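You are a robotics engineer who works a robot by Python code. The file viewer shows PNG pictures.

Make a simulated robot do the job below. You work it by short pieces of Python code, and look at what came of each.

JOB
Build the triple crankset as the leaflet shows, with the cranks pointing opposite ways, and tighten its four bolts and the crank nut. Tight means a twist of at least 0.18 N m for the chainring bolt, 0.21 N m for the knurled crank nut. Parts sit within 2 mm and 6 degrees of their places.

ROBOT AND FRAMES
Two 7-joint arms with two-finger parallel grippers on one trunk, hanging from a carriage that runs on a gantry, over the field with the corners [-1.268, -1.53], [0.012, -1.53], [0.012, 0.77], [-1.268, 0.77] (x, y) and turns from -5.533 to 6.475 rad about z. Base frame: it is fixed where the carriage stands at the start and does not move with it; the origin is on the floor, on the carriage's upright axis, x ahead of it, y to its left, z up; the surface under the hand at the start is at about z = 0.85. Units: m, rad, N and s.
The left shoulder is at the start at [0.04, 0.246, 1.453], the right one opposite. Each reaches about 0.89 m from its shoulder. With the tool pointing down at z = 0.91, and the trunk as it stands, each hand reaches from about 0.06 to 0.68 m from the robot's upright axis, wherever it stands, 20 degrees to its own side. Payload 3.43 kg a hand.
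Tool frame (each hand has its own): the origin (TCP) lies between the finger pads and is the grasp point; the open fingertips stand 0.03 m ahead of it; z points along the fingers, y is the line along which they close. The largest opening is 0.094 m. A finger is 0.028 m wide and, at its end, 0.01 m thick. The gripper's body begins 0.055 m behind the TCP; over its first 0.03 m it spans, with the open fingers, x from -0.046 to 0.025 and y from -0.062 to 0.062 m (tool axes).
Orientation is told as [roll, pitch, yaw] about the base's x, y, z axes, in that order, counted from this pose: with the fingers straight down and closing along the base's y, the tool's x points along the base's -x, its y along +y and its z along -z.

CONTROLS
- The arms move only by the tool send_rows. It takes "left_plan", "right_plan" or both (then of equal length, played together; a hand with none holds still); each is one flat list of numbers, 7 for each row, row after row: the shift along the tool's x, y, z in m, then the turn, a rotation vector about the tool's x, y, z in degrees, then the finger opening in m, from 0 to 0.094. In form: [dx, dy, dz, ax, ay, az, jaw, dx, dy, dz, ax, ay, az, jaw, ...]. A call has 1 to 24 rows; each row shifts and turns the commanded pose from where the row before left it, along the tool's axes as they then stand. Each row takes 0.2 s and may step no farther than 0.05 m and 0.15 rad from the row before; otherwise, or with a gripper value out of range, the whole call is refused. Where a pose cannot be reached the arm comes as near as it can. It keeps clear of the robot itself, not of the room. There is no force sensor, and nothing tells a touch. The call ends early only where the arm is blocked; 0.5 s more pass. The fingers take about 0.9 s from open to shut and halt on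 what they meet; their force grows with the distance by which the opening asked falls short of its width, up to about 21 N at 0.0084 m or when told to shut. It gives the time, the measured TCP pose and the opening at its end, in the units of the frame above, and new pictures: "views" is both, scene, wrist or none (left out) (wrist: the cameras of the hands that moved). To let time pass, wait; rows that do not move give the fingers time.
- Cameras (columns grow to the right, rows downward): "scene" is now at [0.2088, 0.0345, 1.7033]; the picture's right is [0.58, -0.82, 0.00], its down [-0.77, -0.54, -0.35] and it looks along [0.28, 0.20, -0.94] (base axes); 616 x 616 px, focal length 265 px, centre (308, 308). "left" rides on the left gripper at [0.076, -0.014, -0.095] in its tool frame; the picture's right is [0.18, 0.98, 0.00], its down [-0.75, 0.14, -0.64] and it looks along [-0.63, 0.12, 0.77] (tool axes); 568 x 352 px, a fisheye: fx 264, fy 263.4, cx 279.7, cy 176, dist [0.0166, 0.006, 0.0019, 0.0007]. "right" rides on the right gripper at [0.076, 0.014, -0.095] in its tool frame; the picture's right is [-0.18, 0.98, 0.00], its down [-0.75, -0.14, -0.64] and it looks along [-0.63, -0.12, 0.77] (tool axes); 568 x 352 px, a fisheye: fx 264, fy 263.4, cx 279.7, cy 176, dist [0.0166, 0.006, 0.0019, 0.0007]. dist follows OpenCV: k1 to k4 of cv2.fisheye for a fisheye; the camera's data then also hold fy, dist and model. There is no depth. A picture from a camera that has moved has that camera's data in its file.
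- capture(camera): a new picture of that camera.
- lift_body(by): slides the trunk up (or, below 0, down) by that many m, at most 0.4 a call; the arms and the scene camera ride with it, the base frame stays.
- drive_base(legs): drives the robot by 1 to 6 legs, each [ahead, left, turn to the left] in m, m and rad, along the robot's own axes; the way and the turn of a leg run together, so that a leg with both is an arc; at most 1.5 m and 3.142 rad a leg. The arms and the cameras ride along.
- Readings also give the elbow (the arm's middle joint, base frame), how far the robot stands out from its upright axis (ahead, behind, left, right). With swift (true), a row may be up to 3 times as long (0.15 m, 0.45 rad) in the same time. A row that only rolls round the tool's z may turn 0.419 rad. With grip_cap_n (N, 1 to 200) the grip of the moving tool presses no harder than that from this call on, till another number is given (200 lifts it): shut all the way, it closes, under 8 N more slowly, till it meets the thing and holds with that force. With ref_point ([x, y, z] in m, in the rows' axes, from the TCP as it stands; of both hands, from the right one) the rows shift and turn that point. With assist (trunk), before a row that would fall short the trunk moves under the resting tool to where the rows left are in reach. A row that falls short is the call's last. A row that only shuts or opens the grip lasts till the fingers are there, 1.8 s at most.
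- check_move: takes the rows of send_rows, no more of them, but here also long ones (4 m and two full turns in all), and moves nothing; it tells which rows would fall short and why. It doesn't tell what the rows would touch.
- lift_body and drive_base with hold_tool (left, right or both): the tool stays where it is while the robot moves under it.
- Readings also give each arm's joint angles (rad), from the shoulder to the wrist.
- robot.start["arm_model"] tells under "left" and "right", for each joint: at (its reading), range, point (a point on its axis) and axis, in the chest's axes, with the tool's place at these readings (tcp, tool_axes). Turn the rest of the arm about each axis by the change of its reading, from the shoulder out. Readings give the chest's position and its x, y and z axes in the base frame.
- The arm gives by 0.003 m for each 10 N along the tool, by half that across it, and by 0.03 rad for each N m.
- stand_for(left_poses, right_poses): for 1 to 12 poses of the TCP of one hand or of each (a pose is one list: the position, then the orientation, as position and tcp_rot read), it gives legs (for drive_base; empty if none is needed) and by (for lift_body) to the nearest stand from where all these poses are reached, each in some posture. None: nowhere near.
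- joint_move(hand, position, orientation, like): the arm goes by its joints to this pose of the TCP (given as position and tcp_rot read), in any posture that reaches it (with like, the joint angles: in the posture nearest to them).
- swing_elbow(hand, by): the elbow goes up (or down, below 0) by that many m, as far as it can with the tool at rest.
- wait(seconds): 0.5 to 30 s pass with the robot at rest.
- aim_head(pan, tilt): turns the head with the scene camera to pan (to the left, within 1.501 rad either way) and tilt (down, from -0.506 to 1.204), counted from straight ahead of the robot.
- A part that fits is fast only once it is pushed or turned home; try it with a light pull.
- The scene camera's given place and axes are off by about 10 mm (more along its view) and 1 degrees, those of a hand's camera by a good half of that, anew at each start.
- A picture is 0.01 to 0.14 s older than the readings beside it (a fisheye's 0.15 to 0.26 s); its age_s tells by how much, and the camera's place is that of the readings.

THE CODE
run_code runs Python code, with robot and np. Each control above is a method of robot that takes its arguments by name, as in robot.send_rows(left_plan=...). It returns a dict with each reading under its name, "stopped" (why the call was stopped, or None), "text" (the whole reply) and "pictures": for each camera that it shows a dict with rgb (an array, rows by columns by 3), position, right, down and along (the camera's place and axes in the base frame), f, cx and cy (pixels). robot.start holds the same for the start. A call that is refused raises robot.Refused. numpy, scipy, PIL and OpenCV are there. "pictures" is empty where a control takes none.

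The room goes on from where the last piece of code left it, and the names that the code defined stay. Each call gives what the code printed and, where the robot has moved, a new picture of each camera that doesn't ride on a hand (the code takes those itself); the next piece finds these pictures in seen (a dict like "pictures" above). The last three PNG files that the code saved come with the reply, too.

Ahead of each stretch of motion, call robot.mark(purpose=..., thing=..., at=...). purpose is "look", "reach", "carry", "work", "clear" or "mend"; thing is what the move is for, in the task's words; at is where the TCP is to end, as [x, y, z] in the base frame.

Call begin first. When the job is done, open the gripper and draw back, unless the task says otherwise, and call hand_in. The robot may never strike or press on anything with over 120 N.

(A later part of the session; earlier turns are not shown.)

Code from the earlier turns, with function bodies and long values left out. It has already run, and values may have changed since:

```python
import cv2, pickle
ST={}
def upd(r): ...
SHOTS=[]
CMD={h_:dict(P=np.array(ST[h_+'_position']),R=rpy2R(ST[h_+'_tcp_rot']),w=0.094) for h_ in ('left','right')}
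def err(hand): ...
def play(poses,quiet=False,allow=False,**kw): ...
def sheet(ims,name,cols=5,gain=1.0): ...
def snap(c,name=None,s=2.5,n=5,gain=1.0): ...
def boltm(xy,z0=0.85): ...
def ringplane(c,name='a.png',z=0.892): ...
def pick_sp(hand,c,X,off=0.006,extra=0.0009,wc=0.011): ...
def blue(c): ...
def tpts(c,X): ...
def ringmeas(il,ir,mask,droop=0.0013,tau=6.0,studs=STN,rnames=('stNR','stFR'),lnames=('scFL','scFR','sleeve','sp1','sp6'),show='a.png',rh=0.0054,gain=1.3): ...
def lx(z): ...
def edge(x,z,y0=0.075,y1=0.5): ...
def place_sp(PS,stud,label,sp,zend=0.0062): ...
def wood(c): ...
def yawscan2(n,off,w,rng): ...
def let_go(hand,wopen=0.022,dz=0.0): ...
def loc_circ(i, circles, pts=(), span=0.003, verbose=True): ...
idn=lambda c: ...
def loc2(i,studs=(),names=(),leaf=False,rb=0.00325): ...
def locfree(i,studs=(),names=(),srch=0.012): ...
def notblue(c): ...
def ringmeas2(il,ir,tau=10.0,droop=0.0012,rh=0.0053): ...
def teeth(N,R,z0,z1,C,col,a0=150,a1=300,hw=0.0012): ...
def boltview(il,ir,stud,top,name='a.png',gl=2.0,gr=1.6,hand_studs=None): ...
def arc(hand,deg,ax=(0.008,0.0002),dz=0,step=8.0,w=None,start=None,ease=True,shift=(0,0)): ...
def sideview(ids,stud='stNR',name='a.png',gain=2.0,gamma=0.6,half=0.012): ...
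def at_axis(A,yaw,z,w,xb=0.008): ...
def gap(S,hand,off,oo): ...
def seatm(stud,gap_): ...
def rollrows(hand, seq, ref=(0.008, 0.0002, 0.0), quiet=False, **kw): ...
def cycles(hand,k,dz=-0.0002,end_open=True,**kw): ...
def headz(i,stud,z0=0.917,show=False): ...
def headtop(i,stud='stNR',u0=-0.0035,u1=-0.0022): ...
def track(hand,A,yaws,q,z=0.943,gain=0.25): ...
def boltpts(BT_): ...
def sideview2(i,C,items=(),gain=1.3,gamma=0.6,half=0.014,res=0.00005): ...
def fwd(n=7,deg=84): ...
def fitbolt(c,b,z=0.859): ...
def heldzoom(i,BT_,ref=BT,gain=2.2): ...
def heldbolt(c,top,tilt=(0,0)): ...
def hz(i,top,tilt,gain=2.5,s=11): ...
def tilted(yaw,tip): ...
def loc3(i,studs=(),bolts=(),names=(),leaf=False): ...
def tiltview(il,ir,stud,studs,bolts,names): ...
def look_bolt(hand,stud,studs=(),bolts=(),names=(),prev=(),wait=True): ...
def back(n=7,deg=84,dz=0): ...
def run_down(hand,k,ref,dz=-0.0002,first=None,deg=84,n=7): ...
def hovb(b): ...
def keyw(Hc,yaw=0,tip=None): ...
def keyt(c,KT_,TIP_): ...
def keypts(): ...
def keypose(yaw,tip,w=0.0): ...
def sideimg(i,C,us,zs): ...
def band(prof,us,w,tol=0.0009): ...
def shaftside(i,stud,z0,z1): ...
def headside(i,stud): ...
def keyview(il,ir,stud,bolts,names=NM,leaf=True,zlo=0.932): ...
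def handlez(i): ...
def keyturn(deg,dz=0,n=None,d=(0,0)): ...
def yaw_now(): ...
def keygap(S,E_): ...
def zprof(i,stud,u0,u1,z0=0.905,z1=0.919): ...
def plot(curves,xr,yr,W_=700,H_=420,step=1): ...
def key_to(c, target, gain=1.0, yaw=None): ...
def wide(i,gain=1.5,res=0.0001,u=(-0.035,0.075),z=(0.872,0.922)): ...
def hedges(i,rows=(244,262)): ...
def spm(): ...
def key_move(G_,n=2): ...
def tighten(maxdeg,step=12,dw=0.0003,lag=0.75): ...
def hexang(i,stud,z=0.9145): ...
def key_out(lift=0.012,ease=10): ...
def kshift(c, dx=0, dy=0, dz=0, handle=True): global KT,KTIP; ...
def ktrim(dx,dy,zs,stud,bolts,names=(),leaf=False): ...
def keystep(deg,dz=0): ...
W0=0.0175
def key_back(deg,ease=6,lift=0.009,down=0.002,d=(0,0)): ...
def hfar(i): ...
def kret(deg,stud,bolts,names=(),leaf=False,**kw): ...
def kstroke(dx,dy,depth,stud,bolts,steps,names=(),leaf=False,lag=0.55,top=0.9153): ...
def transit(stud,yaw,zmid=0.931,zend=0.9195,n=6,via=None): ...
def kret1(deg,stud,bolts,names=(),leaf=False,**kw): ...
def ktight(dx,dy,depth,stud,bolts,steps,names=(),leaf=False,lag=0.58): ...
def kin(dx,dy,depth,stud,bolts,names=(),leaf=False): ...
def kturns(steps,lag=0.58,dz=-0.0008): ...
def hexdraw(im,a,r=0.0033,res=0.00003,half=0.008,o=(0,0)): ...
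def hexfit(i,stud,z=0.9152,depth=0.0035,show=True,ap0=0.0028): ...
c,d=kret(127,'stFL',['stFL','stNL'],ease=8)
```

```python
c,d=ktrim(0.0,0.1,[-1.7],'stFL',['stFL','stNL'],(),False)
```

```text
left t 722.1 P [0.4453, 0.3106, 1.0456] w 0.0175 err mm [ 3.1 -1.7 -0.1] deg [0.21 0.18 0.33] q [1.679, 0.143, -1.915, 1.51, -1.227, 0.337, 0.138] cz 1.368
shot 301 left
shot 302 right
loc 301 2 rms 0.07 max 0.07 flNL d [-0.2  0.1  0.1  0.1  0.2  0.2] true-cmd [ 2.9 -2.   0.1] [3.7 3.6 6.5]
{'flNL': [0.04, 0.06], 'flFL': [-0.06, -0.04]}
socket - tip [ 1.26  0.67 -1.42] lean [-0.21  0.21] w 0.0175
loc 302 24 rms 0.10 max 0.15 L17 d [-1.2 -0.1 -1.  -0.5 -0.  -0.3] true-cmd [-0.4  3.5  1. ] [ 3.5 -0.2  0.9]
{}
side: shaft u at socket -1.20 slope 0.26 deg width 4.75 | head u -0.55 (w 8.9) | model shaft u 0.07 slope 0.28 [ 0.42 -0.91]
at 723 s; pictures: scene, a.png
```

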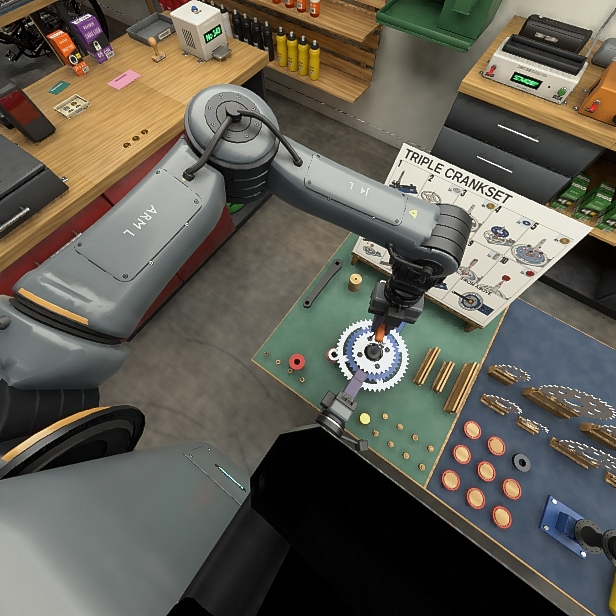

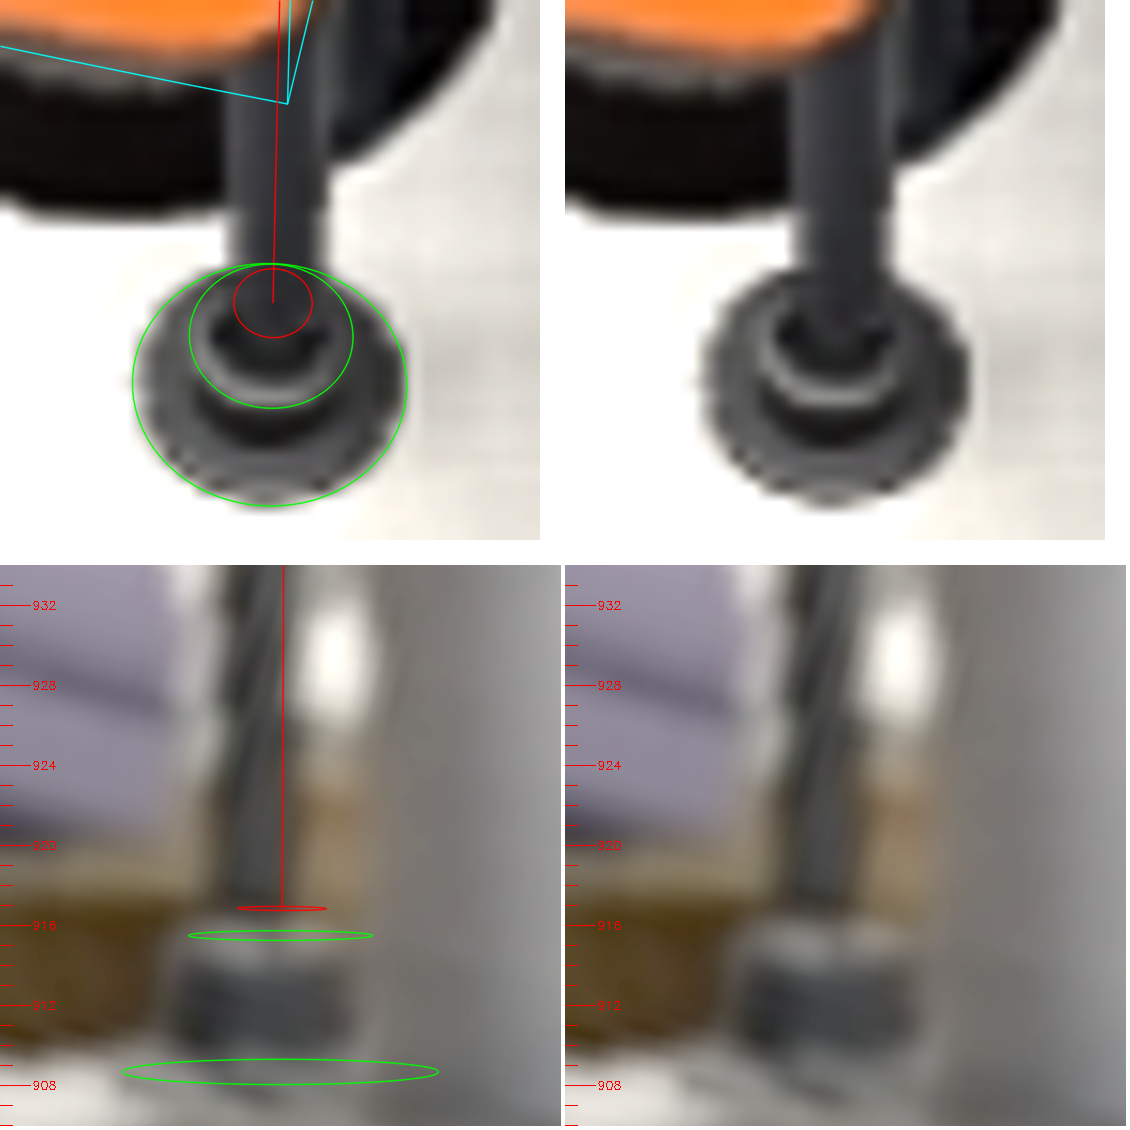

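```python
c,d=ktrim(0.9,0.0,[-0.2],'stFL',['stFL','stNL'],(),False)
```

```text
left t 723.0 P [0.4465, 0.3114, 1.0455] w 0.0175 err mm [ 3.4 -0.9  0. ] deg [0.21 0.18 0.33] q [1.679, 0.14, -1.916, 1.503, -1.227, 0.339, 0.133] cz 1.368
shot 303 left
shot 304 right
loc 303 2 rms 0.17 max 0.19 flNL d [ 0.3 -1.   0.3 -0.7  0.   0.2] true-cmd [ 3.2 -2.1  0. ] [3.3 3.9 6.1]
{'flNL': [0.01, 0.19], 'flFL': [0.1, -0.11]}
socket - tip [ 0.1   0.82 -1.19] lean [-0.23  0.19] w 0.0175
loc 304 24 rms 0.10 max 0.16 L41 d [-1.2 -0.1 -1.  -0.5 -0.1 -0.3] true-cmd [-0.4  3.5  1. ] [ 3.5 -0.2  1. ]
{}
side: shaft u at socket -0.43 slope 0.16 deg width 4.75 | head u -0.58 (w 8.7) | model shaft u 0.70 slope 0.27 [ 0.42 -0.91]
at 724 s; pictures: scene, a.png
```

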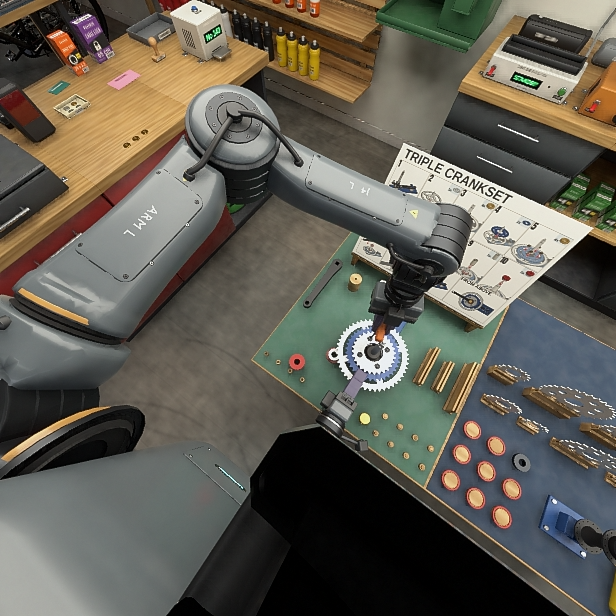

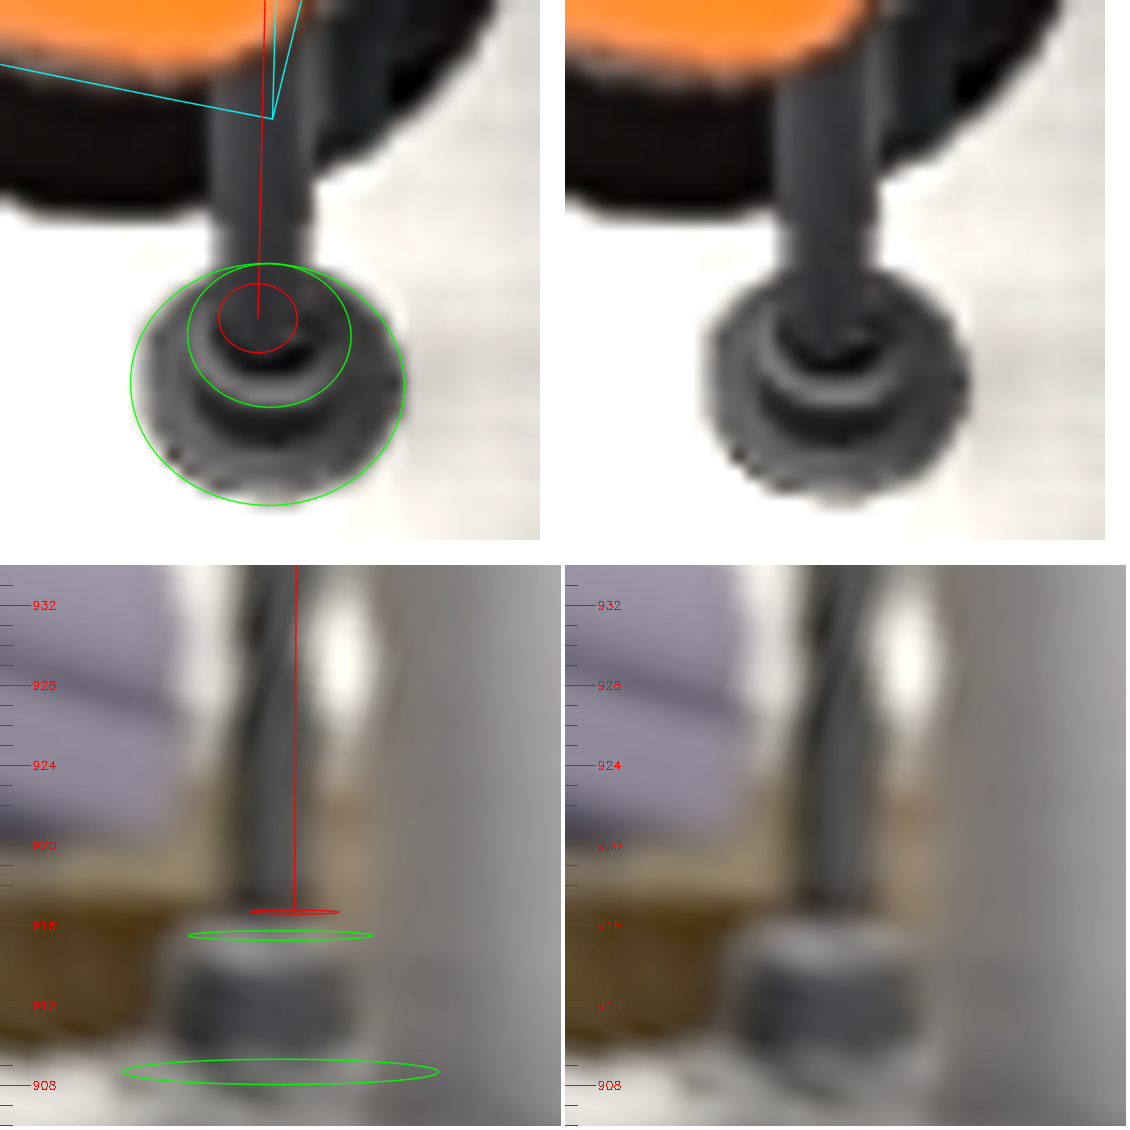

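```python
c,d=kin(0.0,0.2,5.2,'stFL',['stFL','stNL']); print(err('left'))
if d[2]>0.002 and np.linalg.norm(d[:2])<0.0012: kturns((50,42,35))
```

```text
shot 305 left
loc 305 2 rms 0.08 max 0.08 flNL d [ 0.4 -0.8  0.1 -0.6 -0.2  0.2] true-cmd [ 3.6 -1.9  0.5] [4.1 5.3 5.9]
{'flNL': [0.05, 0.07], 'flFL': [0.05, -0.05]}
socket - tip [-0.07  0.29  3.54] lean [-0.31  0.24] w 0.0175
(array([ 3.5223, -0.2251,  0.6342]), array([0.275 , 0.3286, 0.3065]))
yaw -211 t 726.4 w 17.5 err [ 4.4 -1.2  0.7] [0.36 0.44 0.16] J2,5,7 [-0.051, -1.196, -0.672]
   est 0.16
yaw -253 t 727.7 w 17.5 err [ 4.4 -1.5  1.4] [0.14 0.3  0.3 ] J2,5,7 [-0.138, -1.122, -1.262]
   est 0.34
yaw -288 t 729.0 w 17.5 err [ 3.4 -1.6  0.6] [-0.08  0.35  0.18] J2,5,7 [-0.131, -1.087, -1.775]
   est 0.40
at 729 s; pictures: scene, a.png
```

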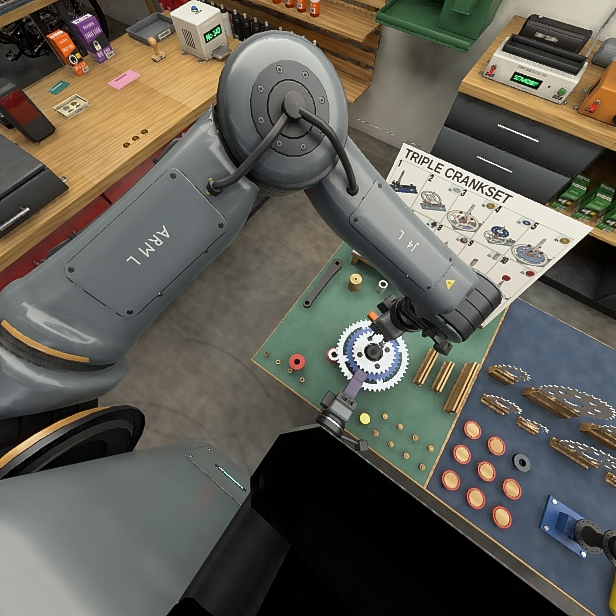

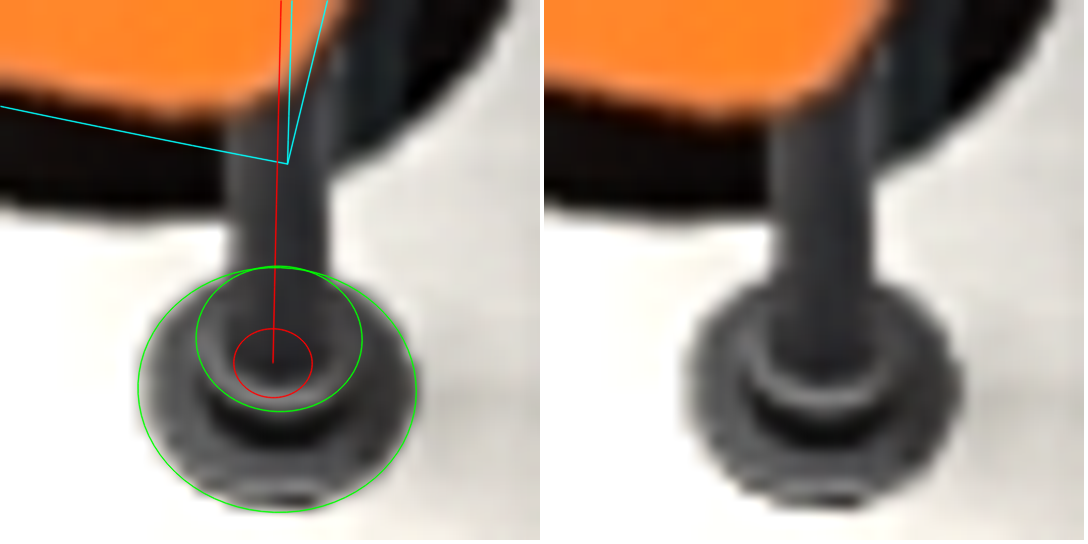

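```python
c,d=kret(127,'stFL',['stFL','stNL'],ease=8,down=0.0028)
```

```text
left t 732.9 P [0.4475, 0.3111, 1.0465] w 0.0175 err mm [ 4.4 -1.4  0.8] deg [0.31 0.22 0.42] q [1.662, 0.14, -1.902, 1.492, -1.243, 0.326, 0.124] cz 1.3698
shot 306 left
shot 307 right
handle ends [152.32, 279.99]
loc 306 2 rms 0.12 max 0.14 flFL d [-0.5  0.2  0.   0.2  0.3  0.2] true-cmd [ 4.5 -2.6  0.5] [5.5 4.6 4.5]
{'flNL': [0.09, -0.03], 'flFL': [-0.14, 0.05]}
socket - tip [-1.15  0.83 -1.84] lean [-0.27  0.32] w 0.0175
loc 307 24 rms 0.10 max 0.19 L10 d [-1.3  0.1 -1.   0.2  0.3  0.3] true-cmd [-0.4  3.6  0.9] [ 3.1 -0.3  0.5]
{}
side: shaft u at socket 0.10 slope 0.05 deg width 4.12 | head u -0.45 (w 8.5) | model shaft u 1.23 slope 0.40 [ 0.42 -0.91]
at 733 s; pictures: scene, a.png
```

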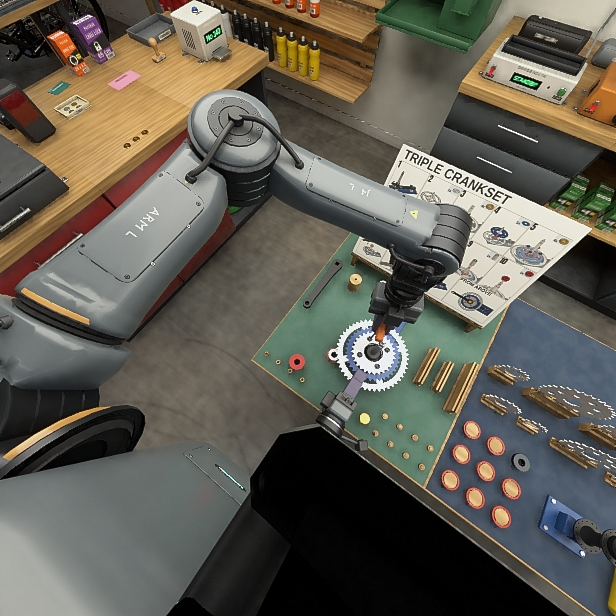

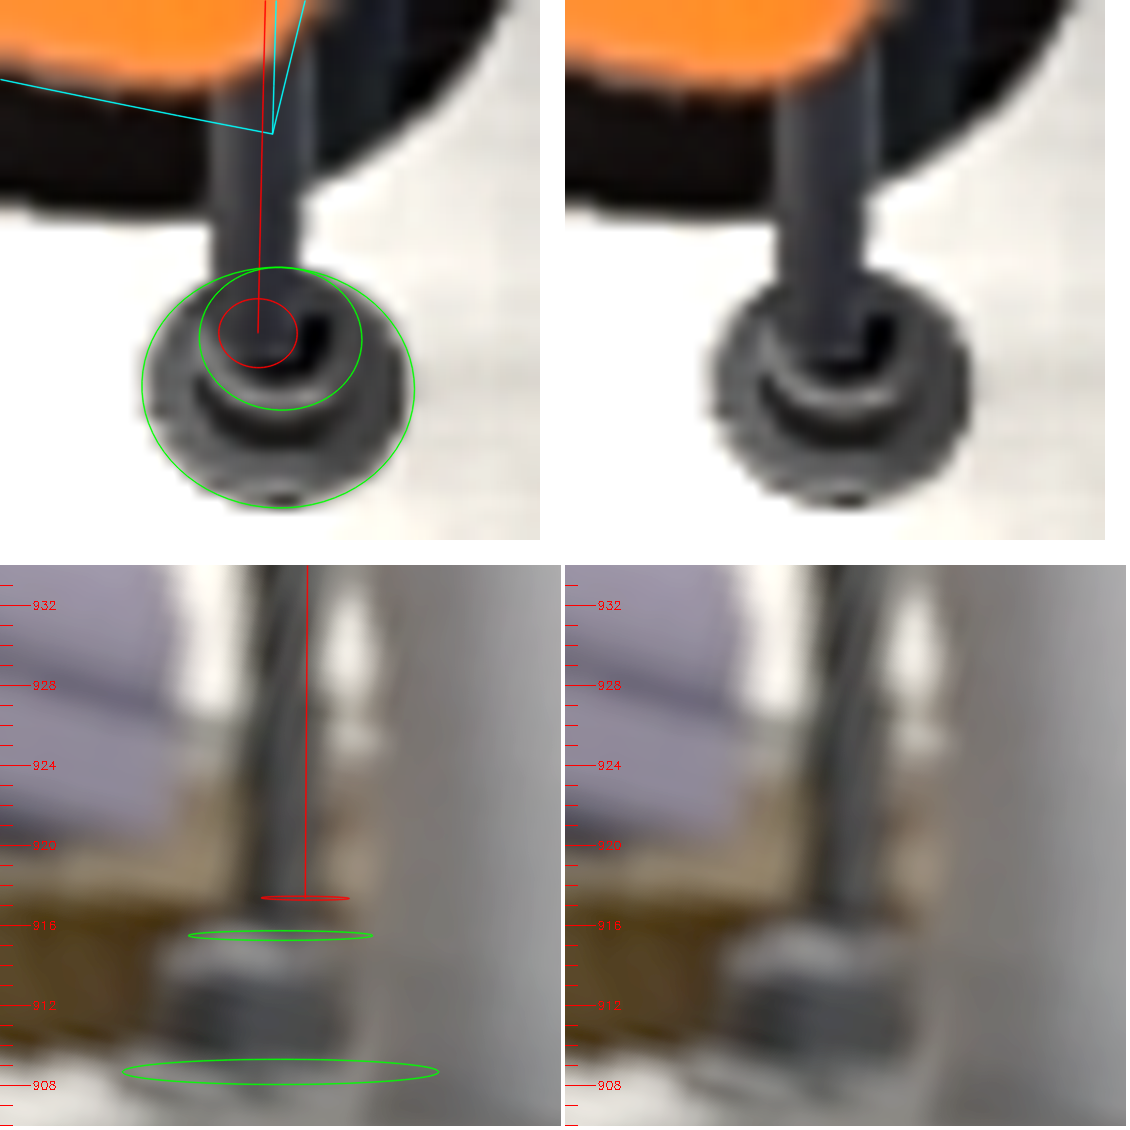

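```python
c,d=ktrim(-0.4,0.2,[-1.0],'stFL',['stFL','stNL'],(),False)
```

```text
left t 733.7 P [0.446, 0.3105, 1.0448] w 0.0175 err mm [ 3.3 -2.2  0.1] deg [0.33 0.17 0.25] q [1.662, 0.14, -1.902, 1.494, -1.243, 0.325, 0.124] cz 1.3698
shot 308 left
shot 309 right
loc 308 2 rms 0.10 max 0.10 flNL d [ 0.4 -0.4  0.  -0.3 -0.2  0.2] true-cmd [ 3.3 -3.5  0.2] [4.3 3.4 4.7]
{'flNL': [0.04, 0.09], 'flFL': [0.02, -0.09]}
socket - tip [ 0.37  1.68 -0.55] lean [-0.2   0.25] w 0.0175
loc 309 24 rms 0.10 max 0.20 L10 d [-1.3  0.1 -1.   0.2  0.4  0.3] true-cmd [-0.4  3.6  0.9] [ 3.2 -0.3  0.5]
{}
side: shaft u at socket 0.33 slope 0.10 deg width 4.10 | head u -0.50 (w 8.4) | model shaft u 1.36 slope 0.31 [ 0.42 -0.91]
at 734 s; pictures: scene, a.png
```

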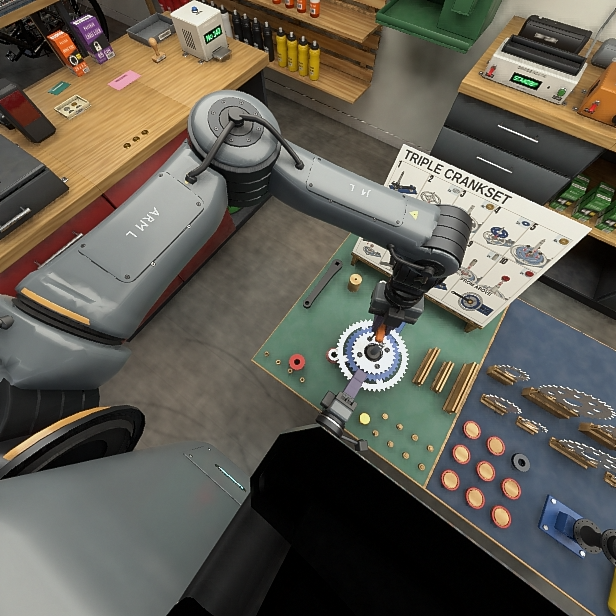

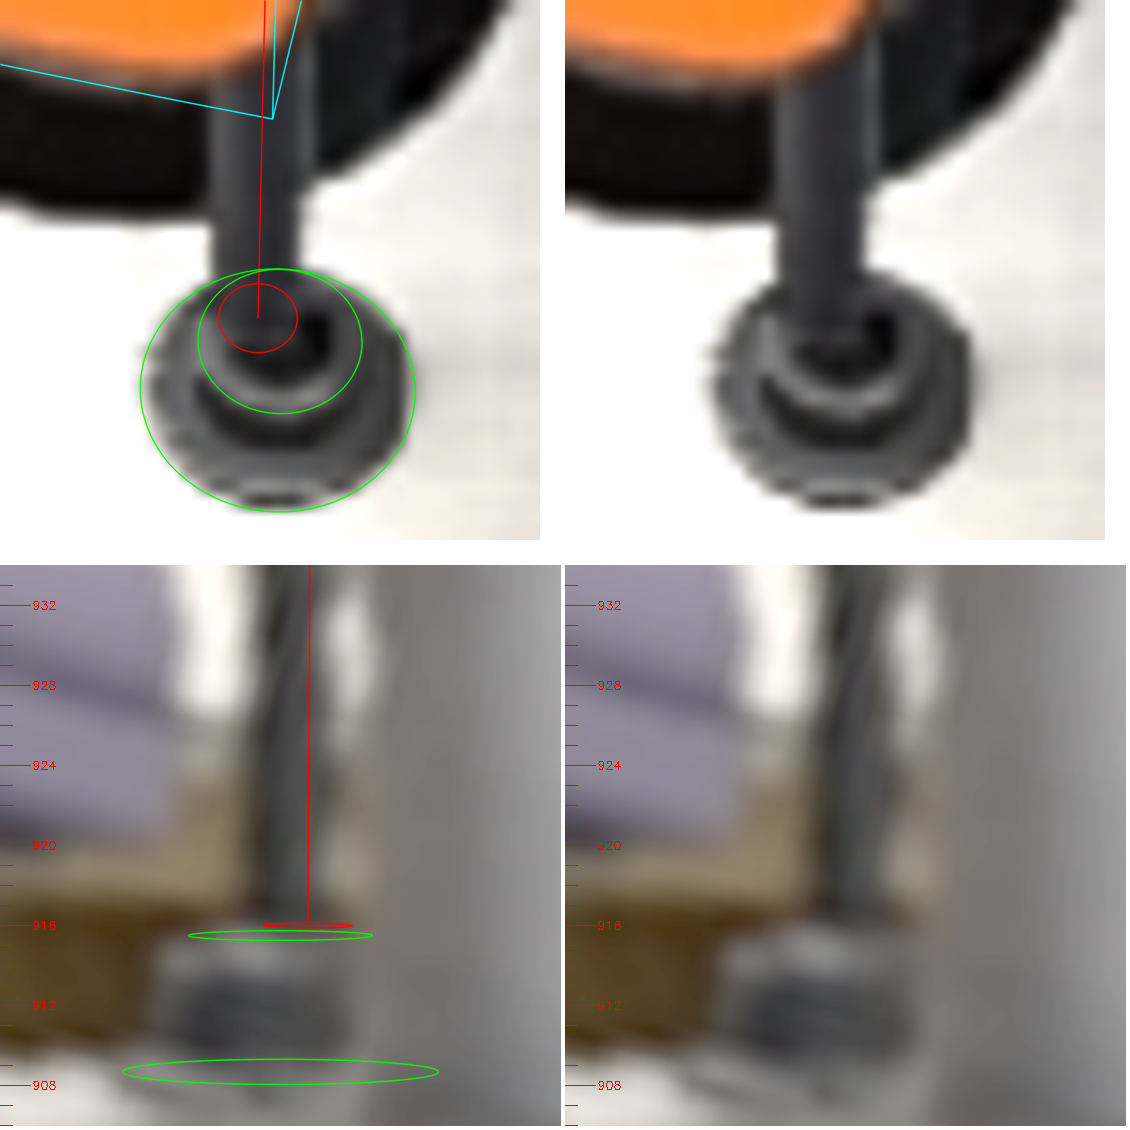

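```python
c,d=ktrim(0.15,0.8,[0.2],'stFL',['stFL','stNL'],(),False)
```

```text
left t 734.6 P [0.446, 0.3116, 1.0455] w 0.0175 err mm [ 3.2 -1.9  0.6] deg [0.33 0.17 0.25] q [1.662, 0.143, -1.902, 1.496, -1.241, 0.323, 0.122] cz 1.3698
shot 310 left
shot 311 right
loc 310 2 rms 0.07 max 0.09 flNL d [ 0.6 -0.2 -0.3 -0.2 -0.5  0.2] true-cmd [ 3.3 -2.9 -0.2] [4.3 3.2 4.6]
{'flNL': [0.09, -0.01], 'flFL': [-0.03, -0.05]}
socket - tip [ 0.16  0.26 -0.33] lean [-0.19  0.25] w 0.0175
loc 311 24 rms 0.10 max 0.20 L10 d [-1.3  0.1 -1.   0.2  0.3  0.3] true-cmd [-0.4  3.6  0.9] [ 3.2 -0.4  0.5]
{}
side: shaft u at socket -0.74 slope 0.03 deg width 4.65 | head u -0.58 (w 8.6) | model shaft u 0.16 slope 0.31 [ 0.42 -0.91]
at 735 s; pictures: scene, a.png
```

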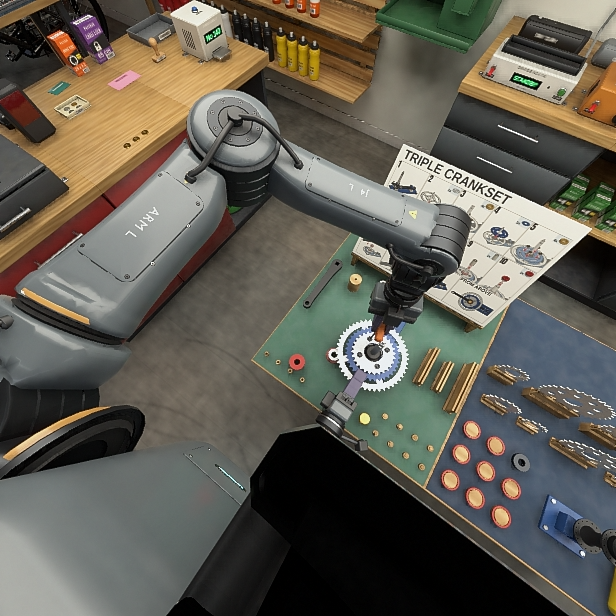

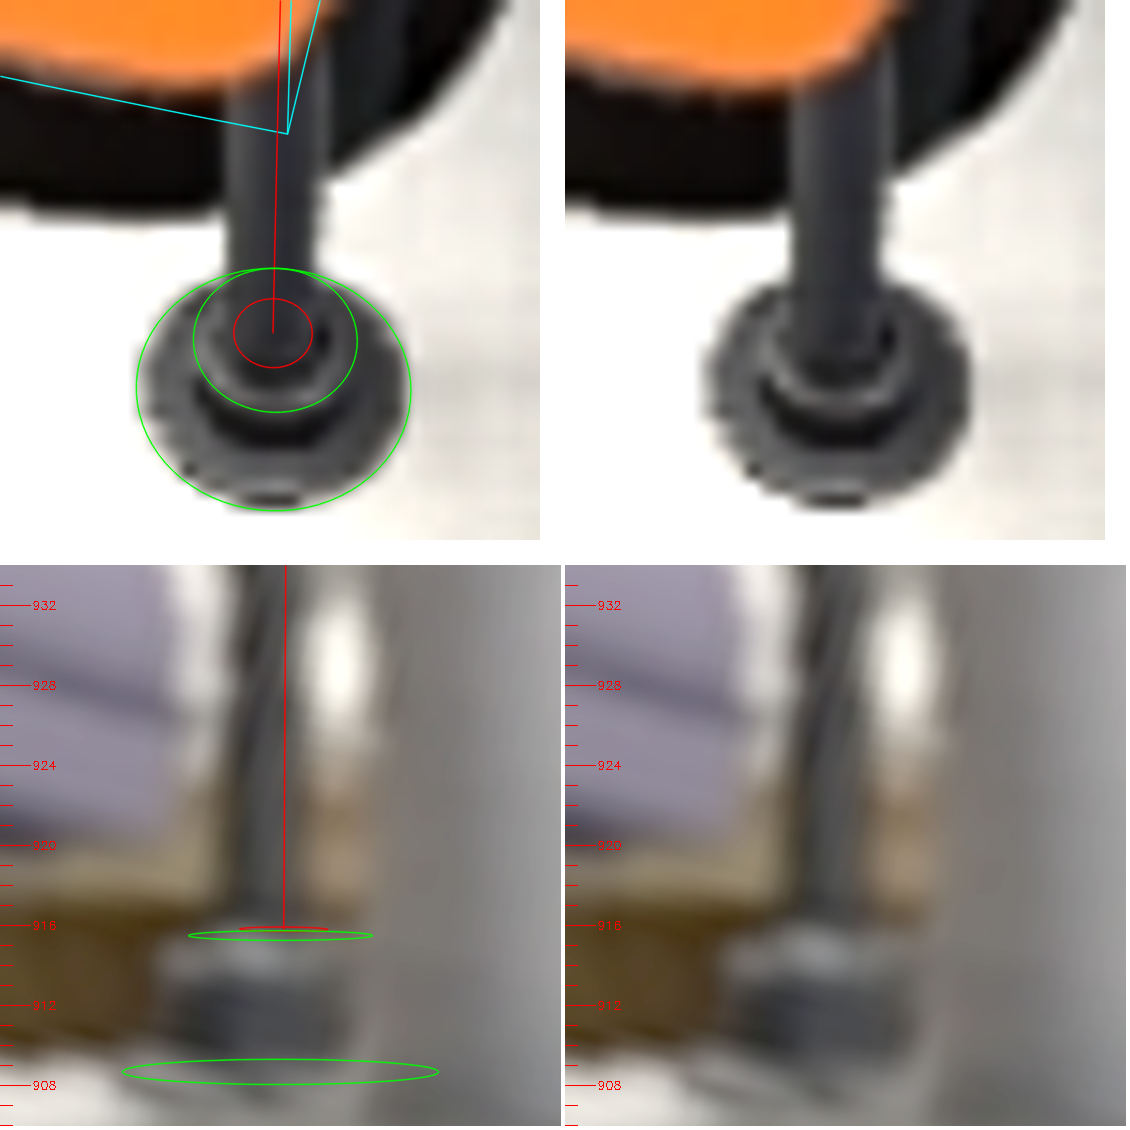

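```python
c,d=kin(0.0,0.0,4.5,'stFL',['stFL','stNL']); print(err('left'))
if d[2]>0.0024 and np.linalg.norm(d[:2])<0.0012: kturns((25,17,17,17,17,17,17),lag=0.62)
```

```text
shot 312 left
loc 312 2 rms 0.03 max 0.04 flNL d [-0.1 -0.2  0.  -0.1  0.1  0.1] true-cmd [ 3.5 -2.8  0.1] [5.8 2.2 3.9]
{'flNL': [0.03, 0.01], 'flFL': [-0.02, 0.0]}
socket - tip [-0.12  0.    3.87] lean [-0.13  0.33] w 0.0175
(array([ 3.5723, -2.9251,  0.2342]), array([0.3506, 0.112 , 0.2499]))
yaw -186 t 737.5 w 17.5 err [ 3.9 -2.1  1. ] [-0.06  0.23  0.01] J2,5,7 [0.051, -1.222, -0.29]
   est 0.01
yaw -203 t 738.2 w 17.5 err [ 3.2 -2.   1.2] [-0.14  0.17  0.36] J2,5,7 [-0.009, -1.213, -0.552]
   est 0.23
yaw -220 t 738.9 w 17.5 err [ 3.2 -1.6  1.2] [-0.25  0.27  0.49] J2,5,7 [-0.063, -1.169, -0.792]
   est 0.37
yaw -237 t 739.7 w 17.5 err [ 3.7 -1.9  0.9] [-0.08  0.31  0.47] J2,5,7 [-0.115, -1.141, -1.035]
   est 0.46
yaw -254 t 740.6 w 17.5 err [ 3.2 -1.5  2. ] [0.04 0.04 0.45] J2,5,7 [-0.136, -1.115, -1.271]
   est 0.57
yaw -271 t 741.3 w 17.5 err [ 3.8 -1.7  1.2] [-0.29  0.36  0.73] J2,5,7 [-0.133, -1.115, -1.527]
   est 0.66
at 741 s; pictures: scene, a.png
```

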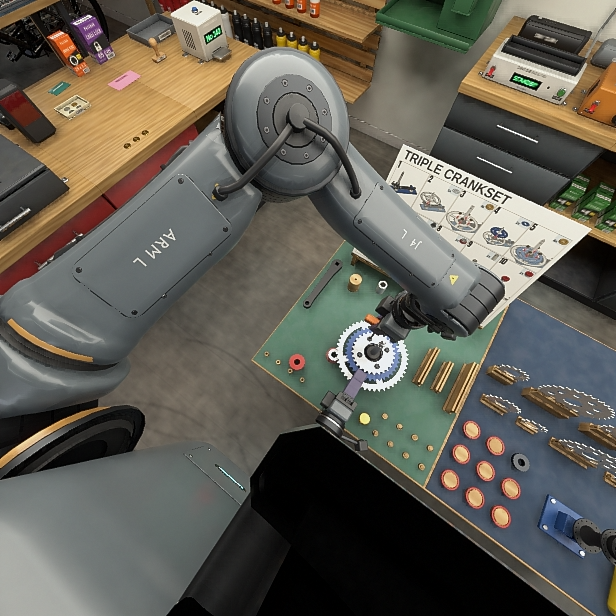

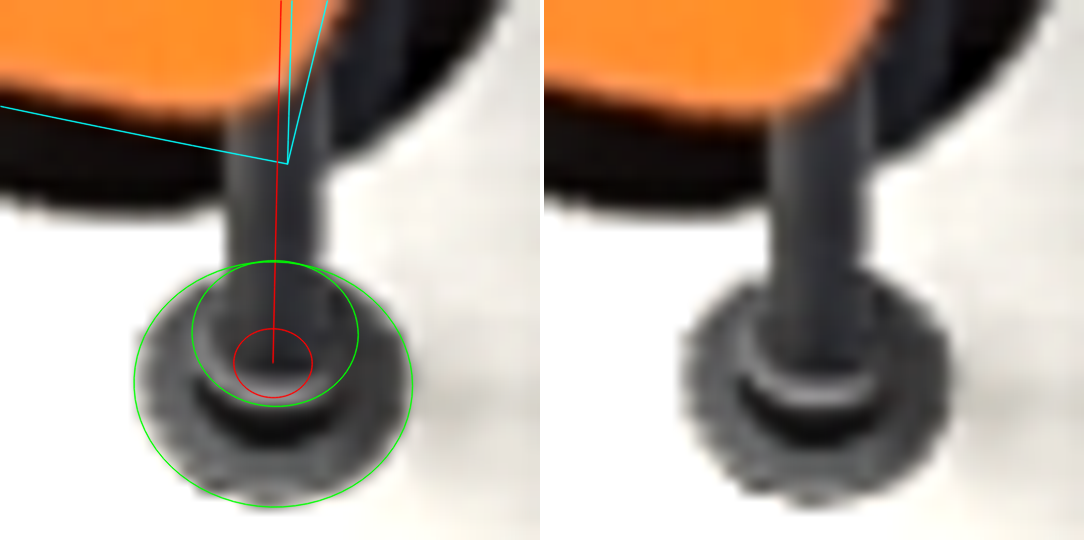

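```python
for s in (8.5,8.5):
    w_,ye,e=keystep(s)
    if w_>W0+0.0003: break
upd(robot.wait(seconds=0.5)); pl=snap('left'); pr=snap('right'); print(hfar(pl['id']))
c,d=keyview(pl['id'],pr['id'],'stFL',['stFL','stNL','stFR'],(),False)
```

```text
yaw -280 t 741.9 w 17.5 err [ 3.6 -1.7  1.2] [-0.25  0.29  1.13] J2,5,7 [-0.14, -1.086, -1.635]
yaw -288 t 742.6 w 17.5 err [ 3.6 -1.8  1.1] [-0.15  0.31  0.52] J2,5,7 [-0.124, -1.11, -1.782]
shot 313 left
shot 314 right
[150.5, 279.61]
loc 313 3 rms 0.18 max 0.23 flFL d [ 0.5  0.1 -0.2  0.  -0.4 -0.4] true-cmd [ 3.6 -1.6  0.6] [-2.   5.6  7.7]
{'flNL': [-0.04, -0.03], 'flFL': [-0.23, -0.03], 'flFR': [0.18, 0.06]}
socket - tip [ 0.15 -0.24  4.11] lean [-0.32 -0.12] w 0.0175
loc 314 24 rms 0.10 max 0.16 L41 d [-1.3  0.1 -0.9 -0.8 -0.1  0.3] true-cmd [-0.4  3.6  1. ] [ 3.7 -0.3  0.6]
{}
side: shaft u at socket -0.80 slope -0.22 deg width 4.85 | head u -0.83 (w 8.7) | model shaft u -0.28 slope 0.03 [ 0.42 -0.91]
at 743 s; pictures: scene, a.png
```

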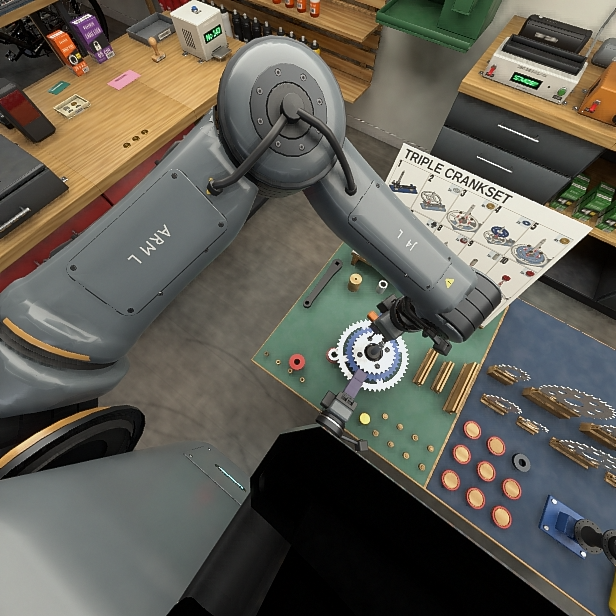

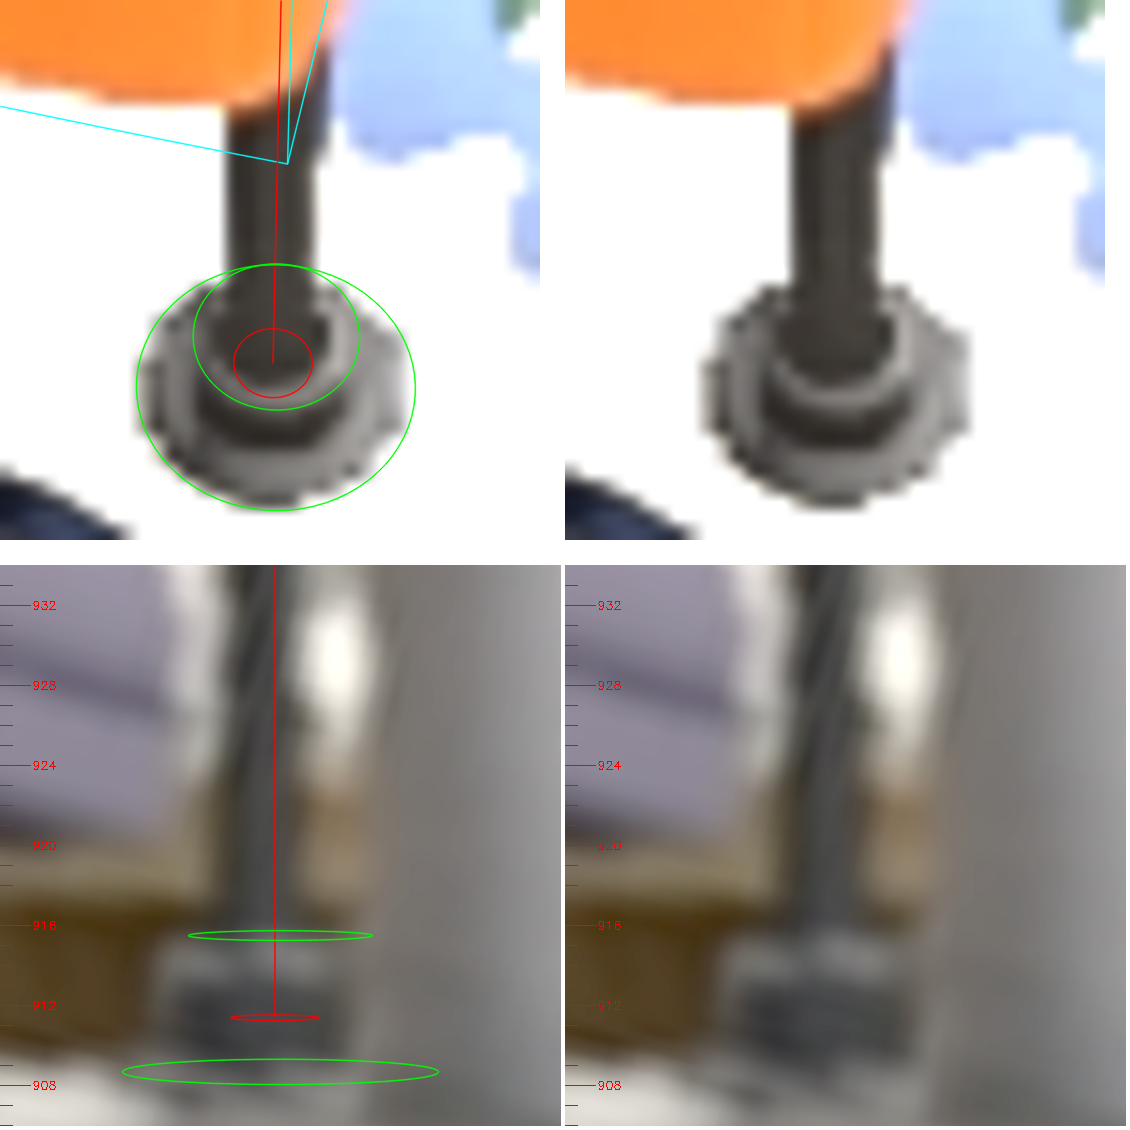

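```python
def hside(i):
    r=SHOTS[i]['rgb'][::-1,::-1].astype(float); f=(r[...,0]-r[...,2])/(r[...,0]+r[...,2]+10); o=[]
    for rows in (slice(256,262),slice(264,272)):
        p=f[rows].mean(0); q=[]
        for sg,(a0,a1) in ((1,(225,262)),(-1,(275,315))):
            g_=np.clip(np.gradient(p)[a0:a1]*sg,0,None); j=g_.argmax(); a=slice(max(j-2,0),j+3); q.append(round(float((g_[a]*np.arange(a0,a1)[a]).sum()/g_[a].sum()),2))
        o.append(q)
    return o
for i in [k for k in range(214,315) if k in SHOTS and SHOTS[k].get('cam',SHOTS[k].get('name',''))!='right']:
    try: print(i,SHOTS[i]['w'],hside(i))
    except Exception as e: pass
print(SHOTS[313].keys())
ims=[cv2.resize(SHOTS[i]['rgb'][::-1,::-1][140:300,215:335],None,fx=4,fy=4,interpolation=cv2.INTER_CUBIC) for i in (282,313,255)]
sheet(ims,'a.png',3)
```

```text
dict_keys(['position', 'right', 'down', 'along', 'f', 'cx', 'cy', 'fy', 'dist', 'model', 'age_s', 'rgb', 'cam', 'P', 'R', 'w', 'q', 'cmd', 'st', 'id', 'P0', 'R0', 'd'])
at 743 s; pictures: a.png
```

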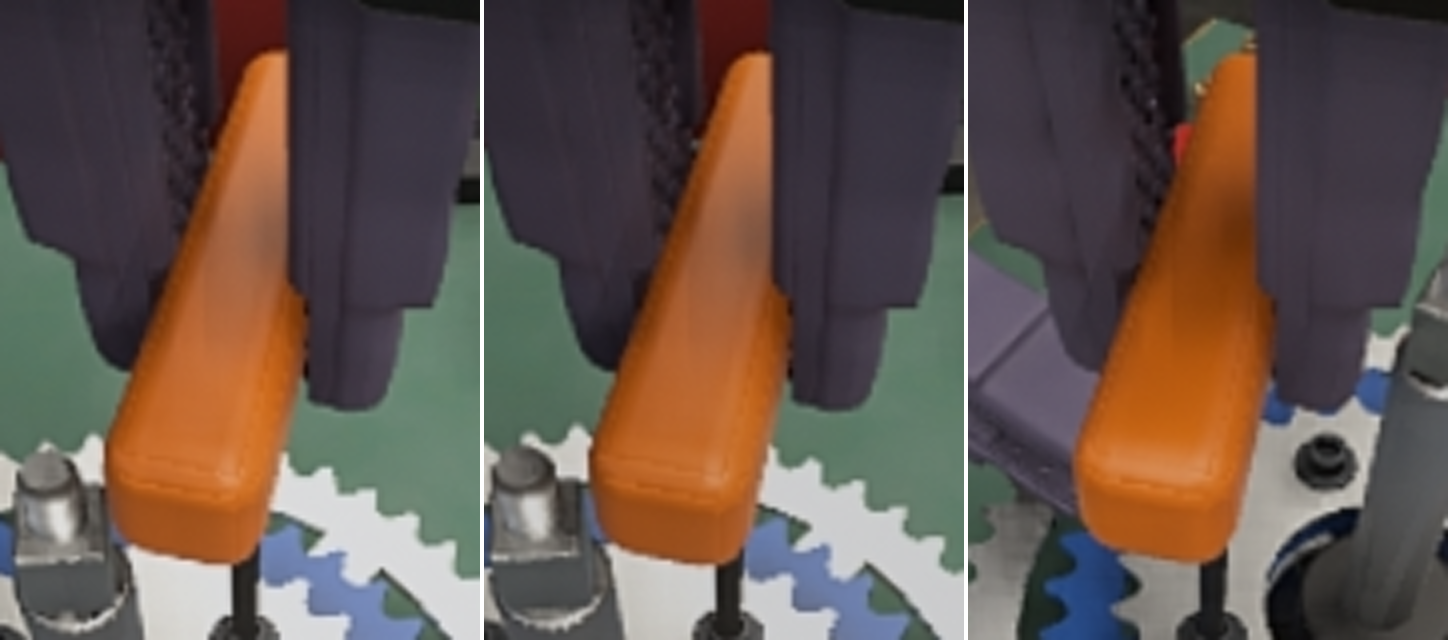

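```python
for i in range(214,315):
    try: p=SHOTS[i]
    except Exception: continue
    if p['cam']!='left': continue
    h=hside(i); x=p['R'][:,1]; y=np.degrees(np.arctan2(-x[0],x[1])); y=y-360 if y>20 else y
    print(i,'yaw %.0f'%y,p['w'],h,'mean %.2f'%np.mean(h))
```

```text
215 yaw -77 0.0175 [[241.68, 282.74], [243.32, 281.05]] mean 262.20
217 yaw -77 0.0175 [[241.25, 282.71], [243.32, 281.16]] mean 262.11
219 yaw -77 0.0175 [[241.65, 282.7], [243.25, 281.0]] mean 262.15
221 yaw -197 0.0175 [[240.92, 284.79], [242.72, 284.11]] mean 263.13
223 yaw -75 0.0175 [[241.09, 282.73], [242.99, 280.87]] mean 261.92
225 yaw -75 0.0175 [[241.03, 282.79], [242.97, 280.89]] mean 261.92
227 yaw -75 0.0175 [[241.06, 282.82], [242.97, 280.91]] mean 261.94
229 yaw -111 0.0175 [[240.89, 282.81], [243.01, 280.93]] mean 261.91
231 yaw -159 0.0183 [[242.02, 283.72], [243.08, 281.8]] mean 262.66
233 yaw -188 0.0178 [[241.29, 284.1], [242.94, 283.48]] mean 262.95
235 yaw -164 0.0175 [[240.99, 283.86], [243.0, 281.21]] mean 262.26
237 yaw -164 0.0175 [[240.99, 283.74], [243.09, 281.76]] mean 262.39
239 yaw -164 0.0175 [[241.05, 283.62], [243.07, 281.76]] mean 262.38
241 yaw -164 0.0175 [[240.85, 283.12], [242.93, 281.1]] mean 262.00
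243 yaw -164 0.0175 [[240.94, 283.06], [242.94, 281.09]] mean 262.01
244 yaw -164 0.0175 [[240.84, 283.15], [242.92, 281.12]] mean 262.01
246 yaw -164 0.0175 [[240.93, 283.1], [242.94, 281.11]] mean 262.02
247 yaw -164 0.0175 [[240.81, 283.01], [242.9, 281.1]] mean 261.95
249 yaw -164 0.0175 [[240.91, 283.08], [242.93, 281.05]] mean 261.99
250 yaw -289 0.0175 [[241.1, 283.07], [242.92, 283.05]] mean 262.53
252 yaw -162 0.0175 [[240.85, 283.14], [242.96, 281.15]] mean 262.02
254 yaw -162 0.0175 [[240.89, 283.13], [242.96, 281.1]] mean 262.02
255 yaw -253 0.0176 [[241.12, 283.81], [242.32, 281.9]] mean 262.29
256 yaw -86 0.0175 [[239.37, 281.94], [242.83, 280.92]] mean 261.26
258 yaw -86 0.0175 [[241.57, 282.12], [242.79, 281.02]] mean 261.88
259 yaw -75 0.0175 [[240.23, 283.7], [240.24, 280.17]] mean 261.08
260 yaw -75 0.0175 [[239.49, 284.5], [240.21, 280.23]] mean 261.11
261 yaw -75 0.0175 [[240.33, 281.1], [240.3, 280.01]] mean 260.44
262 yaw -75 0.0175 [[238.34, 281.17], [240.23, 280.16]] mean 259.98
263 yaw -75 0.0175 [[240.87, 281.21], [240.38, 280.19]] mean 260.66
264 yaw -75 0.0175 [[239.52, 281.12], [240.97, 280.13]] mean 260.44
265 yaw -128 0.0175 [[240.21, 283.72], [242.01, 280.92]] mean 261.72
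267 yaw -128 0.0175 [[240.12, 283.72], [241.37, 280.92]] mean 261.53
268 yaw -128 0.0175 [[240.98, 283.71], [241.42, 280.94]] mean 261.76
270 yaw -128 0.0175 [[240.98, 283.1], [241.23, 280.92]] mean 261.56
272 yaw -128 0.0175 [[240.11, 283.03], [241.26, 280.91]] mean 261.33
273 yaw -163 0.0175 [[240.93, 284.47], [240.74, 280.16]] mean 261.58
275 yaw -163 0.0175 [[240.83, 284.77], [241.38, 280.22]] mean 261.80
277 yaw -163 0.0175 [[240.44, 284.79], [240.6, 280.32]] mean 261.54
279 yaw -163 0.0175 [[240.45, 284.74], [241.21, 280.22]] mean 261.66
280 yaw -222 0.0175 [[240.26, 284.11], [241.4, 281.1]] mean 261.72
282 yaw -288 0.0175 [[241.08, 283.02], [243.07, 281.18]] mean 262.09
283 yaw -288 0.0175 [[241.11, 283.02], [242.4, 281.03]] mean 261.89
284 yaw -288 0.0175 [[241.11, 283.02], [242.4, 281.03]] mean 261.89
285 yaw -288 0.0175 [[241.1, 283.02], [242.4, 281.03]] mean 261.89
286 yaw -288 0.0175 [[241.11, 283.02], [242.39, 281.02]] mean 261.88
287 yaw -186 0.0175 [[238.48, 304.27], [242.76, 281.14]] mean 266.66
289 yaw -186 0.0175 [[238.49, 304.25], [242.77, 281.13]] mean 266.66
291 yaw -186 0.0175 [[238.45, 303.45], [242.1, 281.12]] mean 266.28
293 yaw -186 0.0175 [[240.6, 283.15], [242.07, 281.12]] mean 261.74
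294 yaw -206 0.0175 [[239.93, 283.8], [241.24, 281.15]] mean 261.53
296 yaw -205 0.0175 [[239.97, 283.85], [241.29, 281.12]] mean 261.56
298 yaw -206 0.0175 [[239.95, 283.79], [241.23, 281.14]] mean 261.53
299 yaw -161 0.0175 [[240.68, 284.68], [241.49, 280.18]] mean 261.76
301 yaw -161 0.0175 [[240.68, 284.55], [241.52, 280.19]] mean 261.74
303 yaw -161 0.0175 [[240.67, 284.79], [241.44, 280.2]] mean 261.78
305 yaw -161 0.0175 [[240.21, 284.57], [241.9, 282.72]] mean 262.35
306 yaw -161 0.0175 [[240.62, 284.09], [241.95, 280.18]] mean 261.71
308 yaw -161 0.0175 [[240.31, 284.09], [241.32, 283.67]] mean 262.35
310 yaw -161 0.0175 [[240.26, 284.08], [240.72, 283.59]] mean 262.16
312 yaw -161 0.0175 [[240.06, 284.62], [241.03, 280.16]] mean 261.47
313 yaw -288 0.0175 [[241.22, 283.12], [243.05, 282.62]] mean 262.50
at 743 s; pictures: none, as the robot has not moved
```

```python
c0=CMD['left']
play({'left':[(c0['P'],c0['R'],0.0)]*2},quiet=True,grip_cap_n=7.5); print(ST['left_width'],err('left'))
upd(robot.wait(seconds=0.5)); print(ST['left_width'],err('left'))
pl=snap('left'); print(hside(pl['id']),hfar(pl['id']))
```

```text
0.0178 (array([ 3.6396, -1.5721,  1.1342]), array([-0.1171,  0.4164,  0.5403]))
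0.0178 (array([ 3.6396, -1.5721,  1.1342]), array([-0.1171,  0.4164,  0.5403]))
shot 315 left
[[241.2, 283.12], [243.03, 282.61]] [150.57, 279.62]
at 744 s; pictures: scene
```

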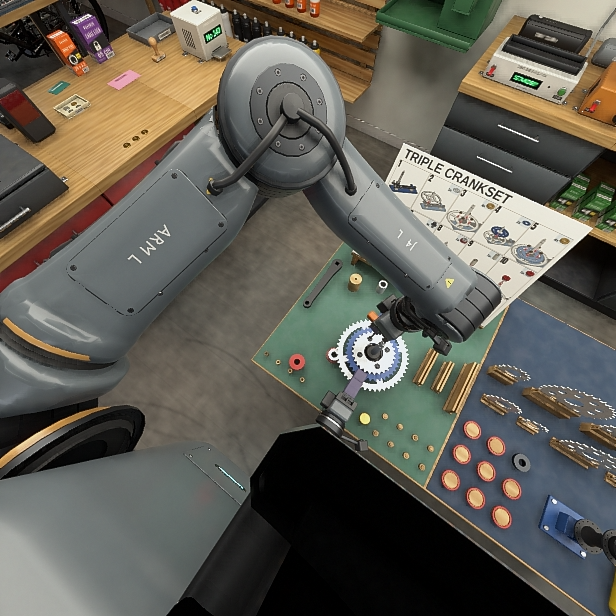

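```python
w_,ye,e=keystep(2.5); upd(robot.wait(seconds=0.5)); print(ST['left_width'],err('left'))
pl=snap('left'); print(hside(pl['id']),hfar(pl['id']))
ims=[cv2.resize(SHOTS[i]['rgb'][::-1,::-1][140:300,215:335],None,fx=4,fy=4,interpolation=cv2.INTER_CUBIC) for i in (315,pl['id'])]
sheet(ims,'a.png',3)
```

```text
yaw -291 t 744.7 w 17.7 err [ 3.4 -1.4  1.1] [-0.26  0.48  1.09] J2,5,7 [-0.12, -1.101, -1.81]
0.0177 (array([ 3.3161, -1.4998,  1.1342]), array([-0.1876,  0.5132,  0.7026]))
shot 316 left
[[241.66, 283.82], [243.08, 282.7]] [150.52, 279.61]
at 745 s; pictures: scene, a.png
```

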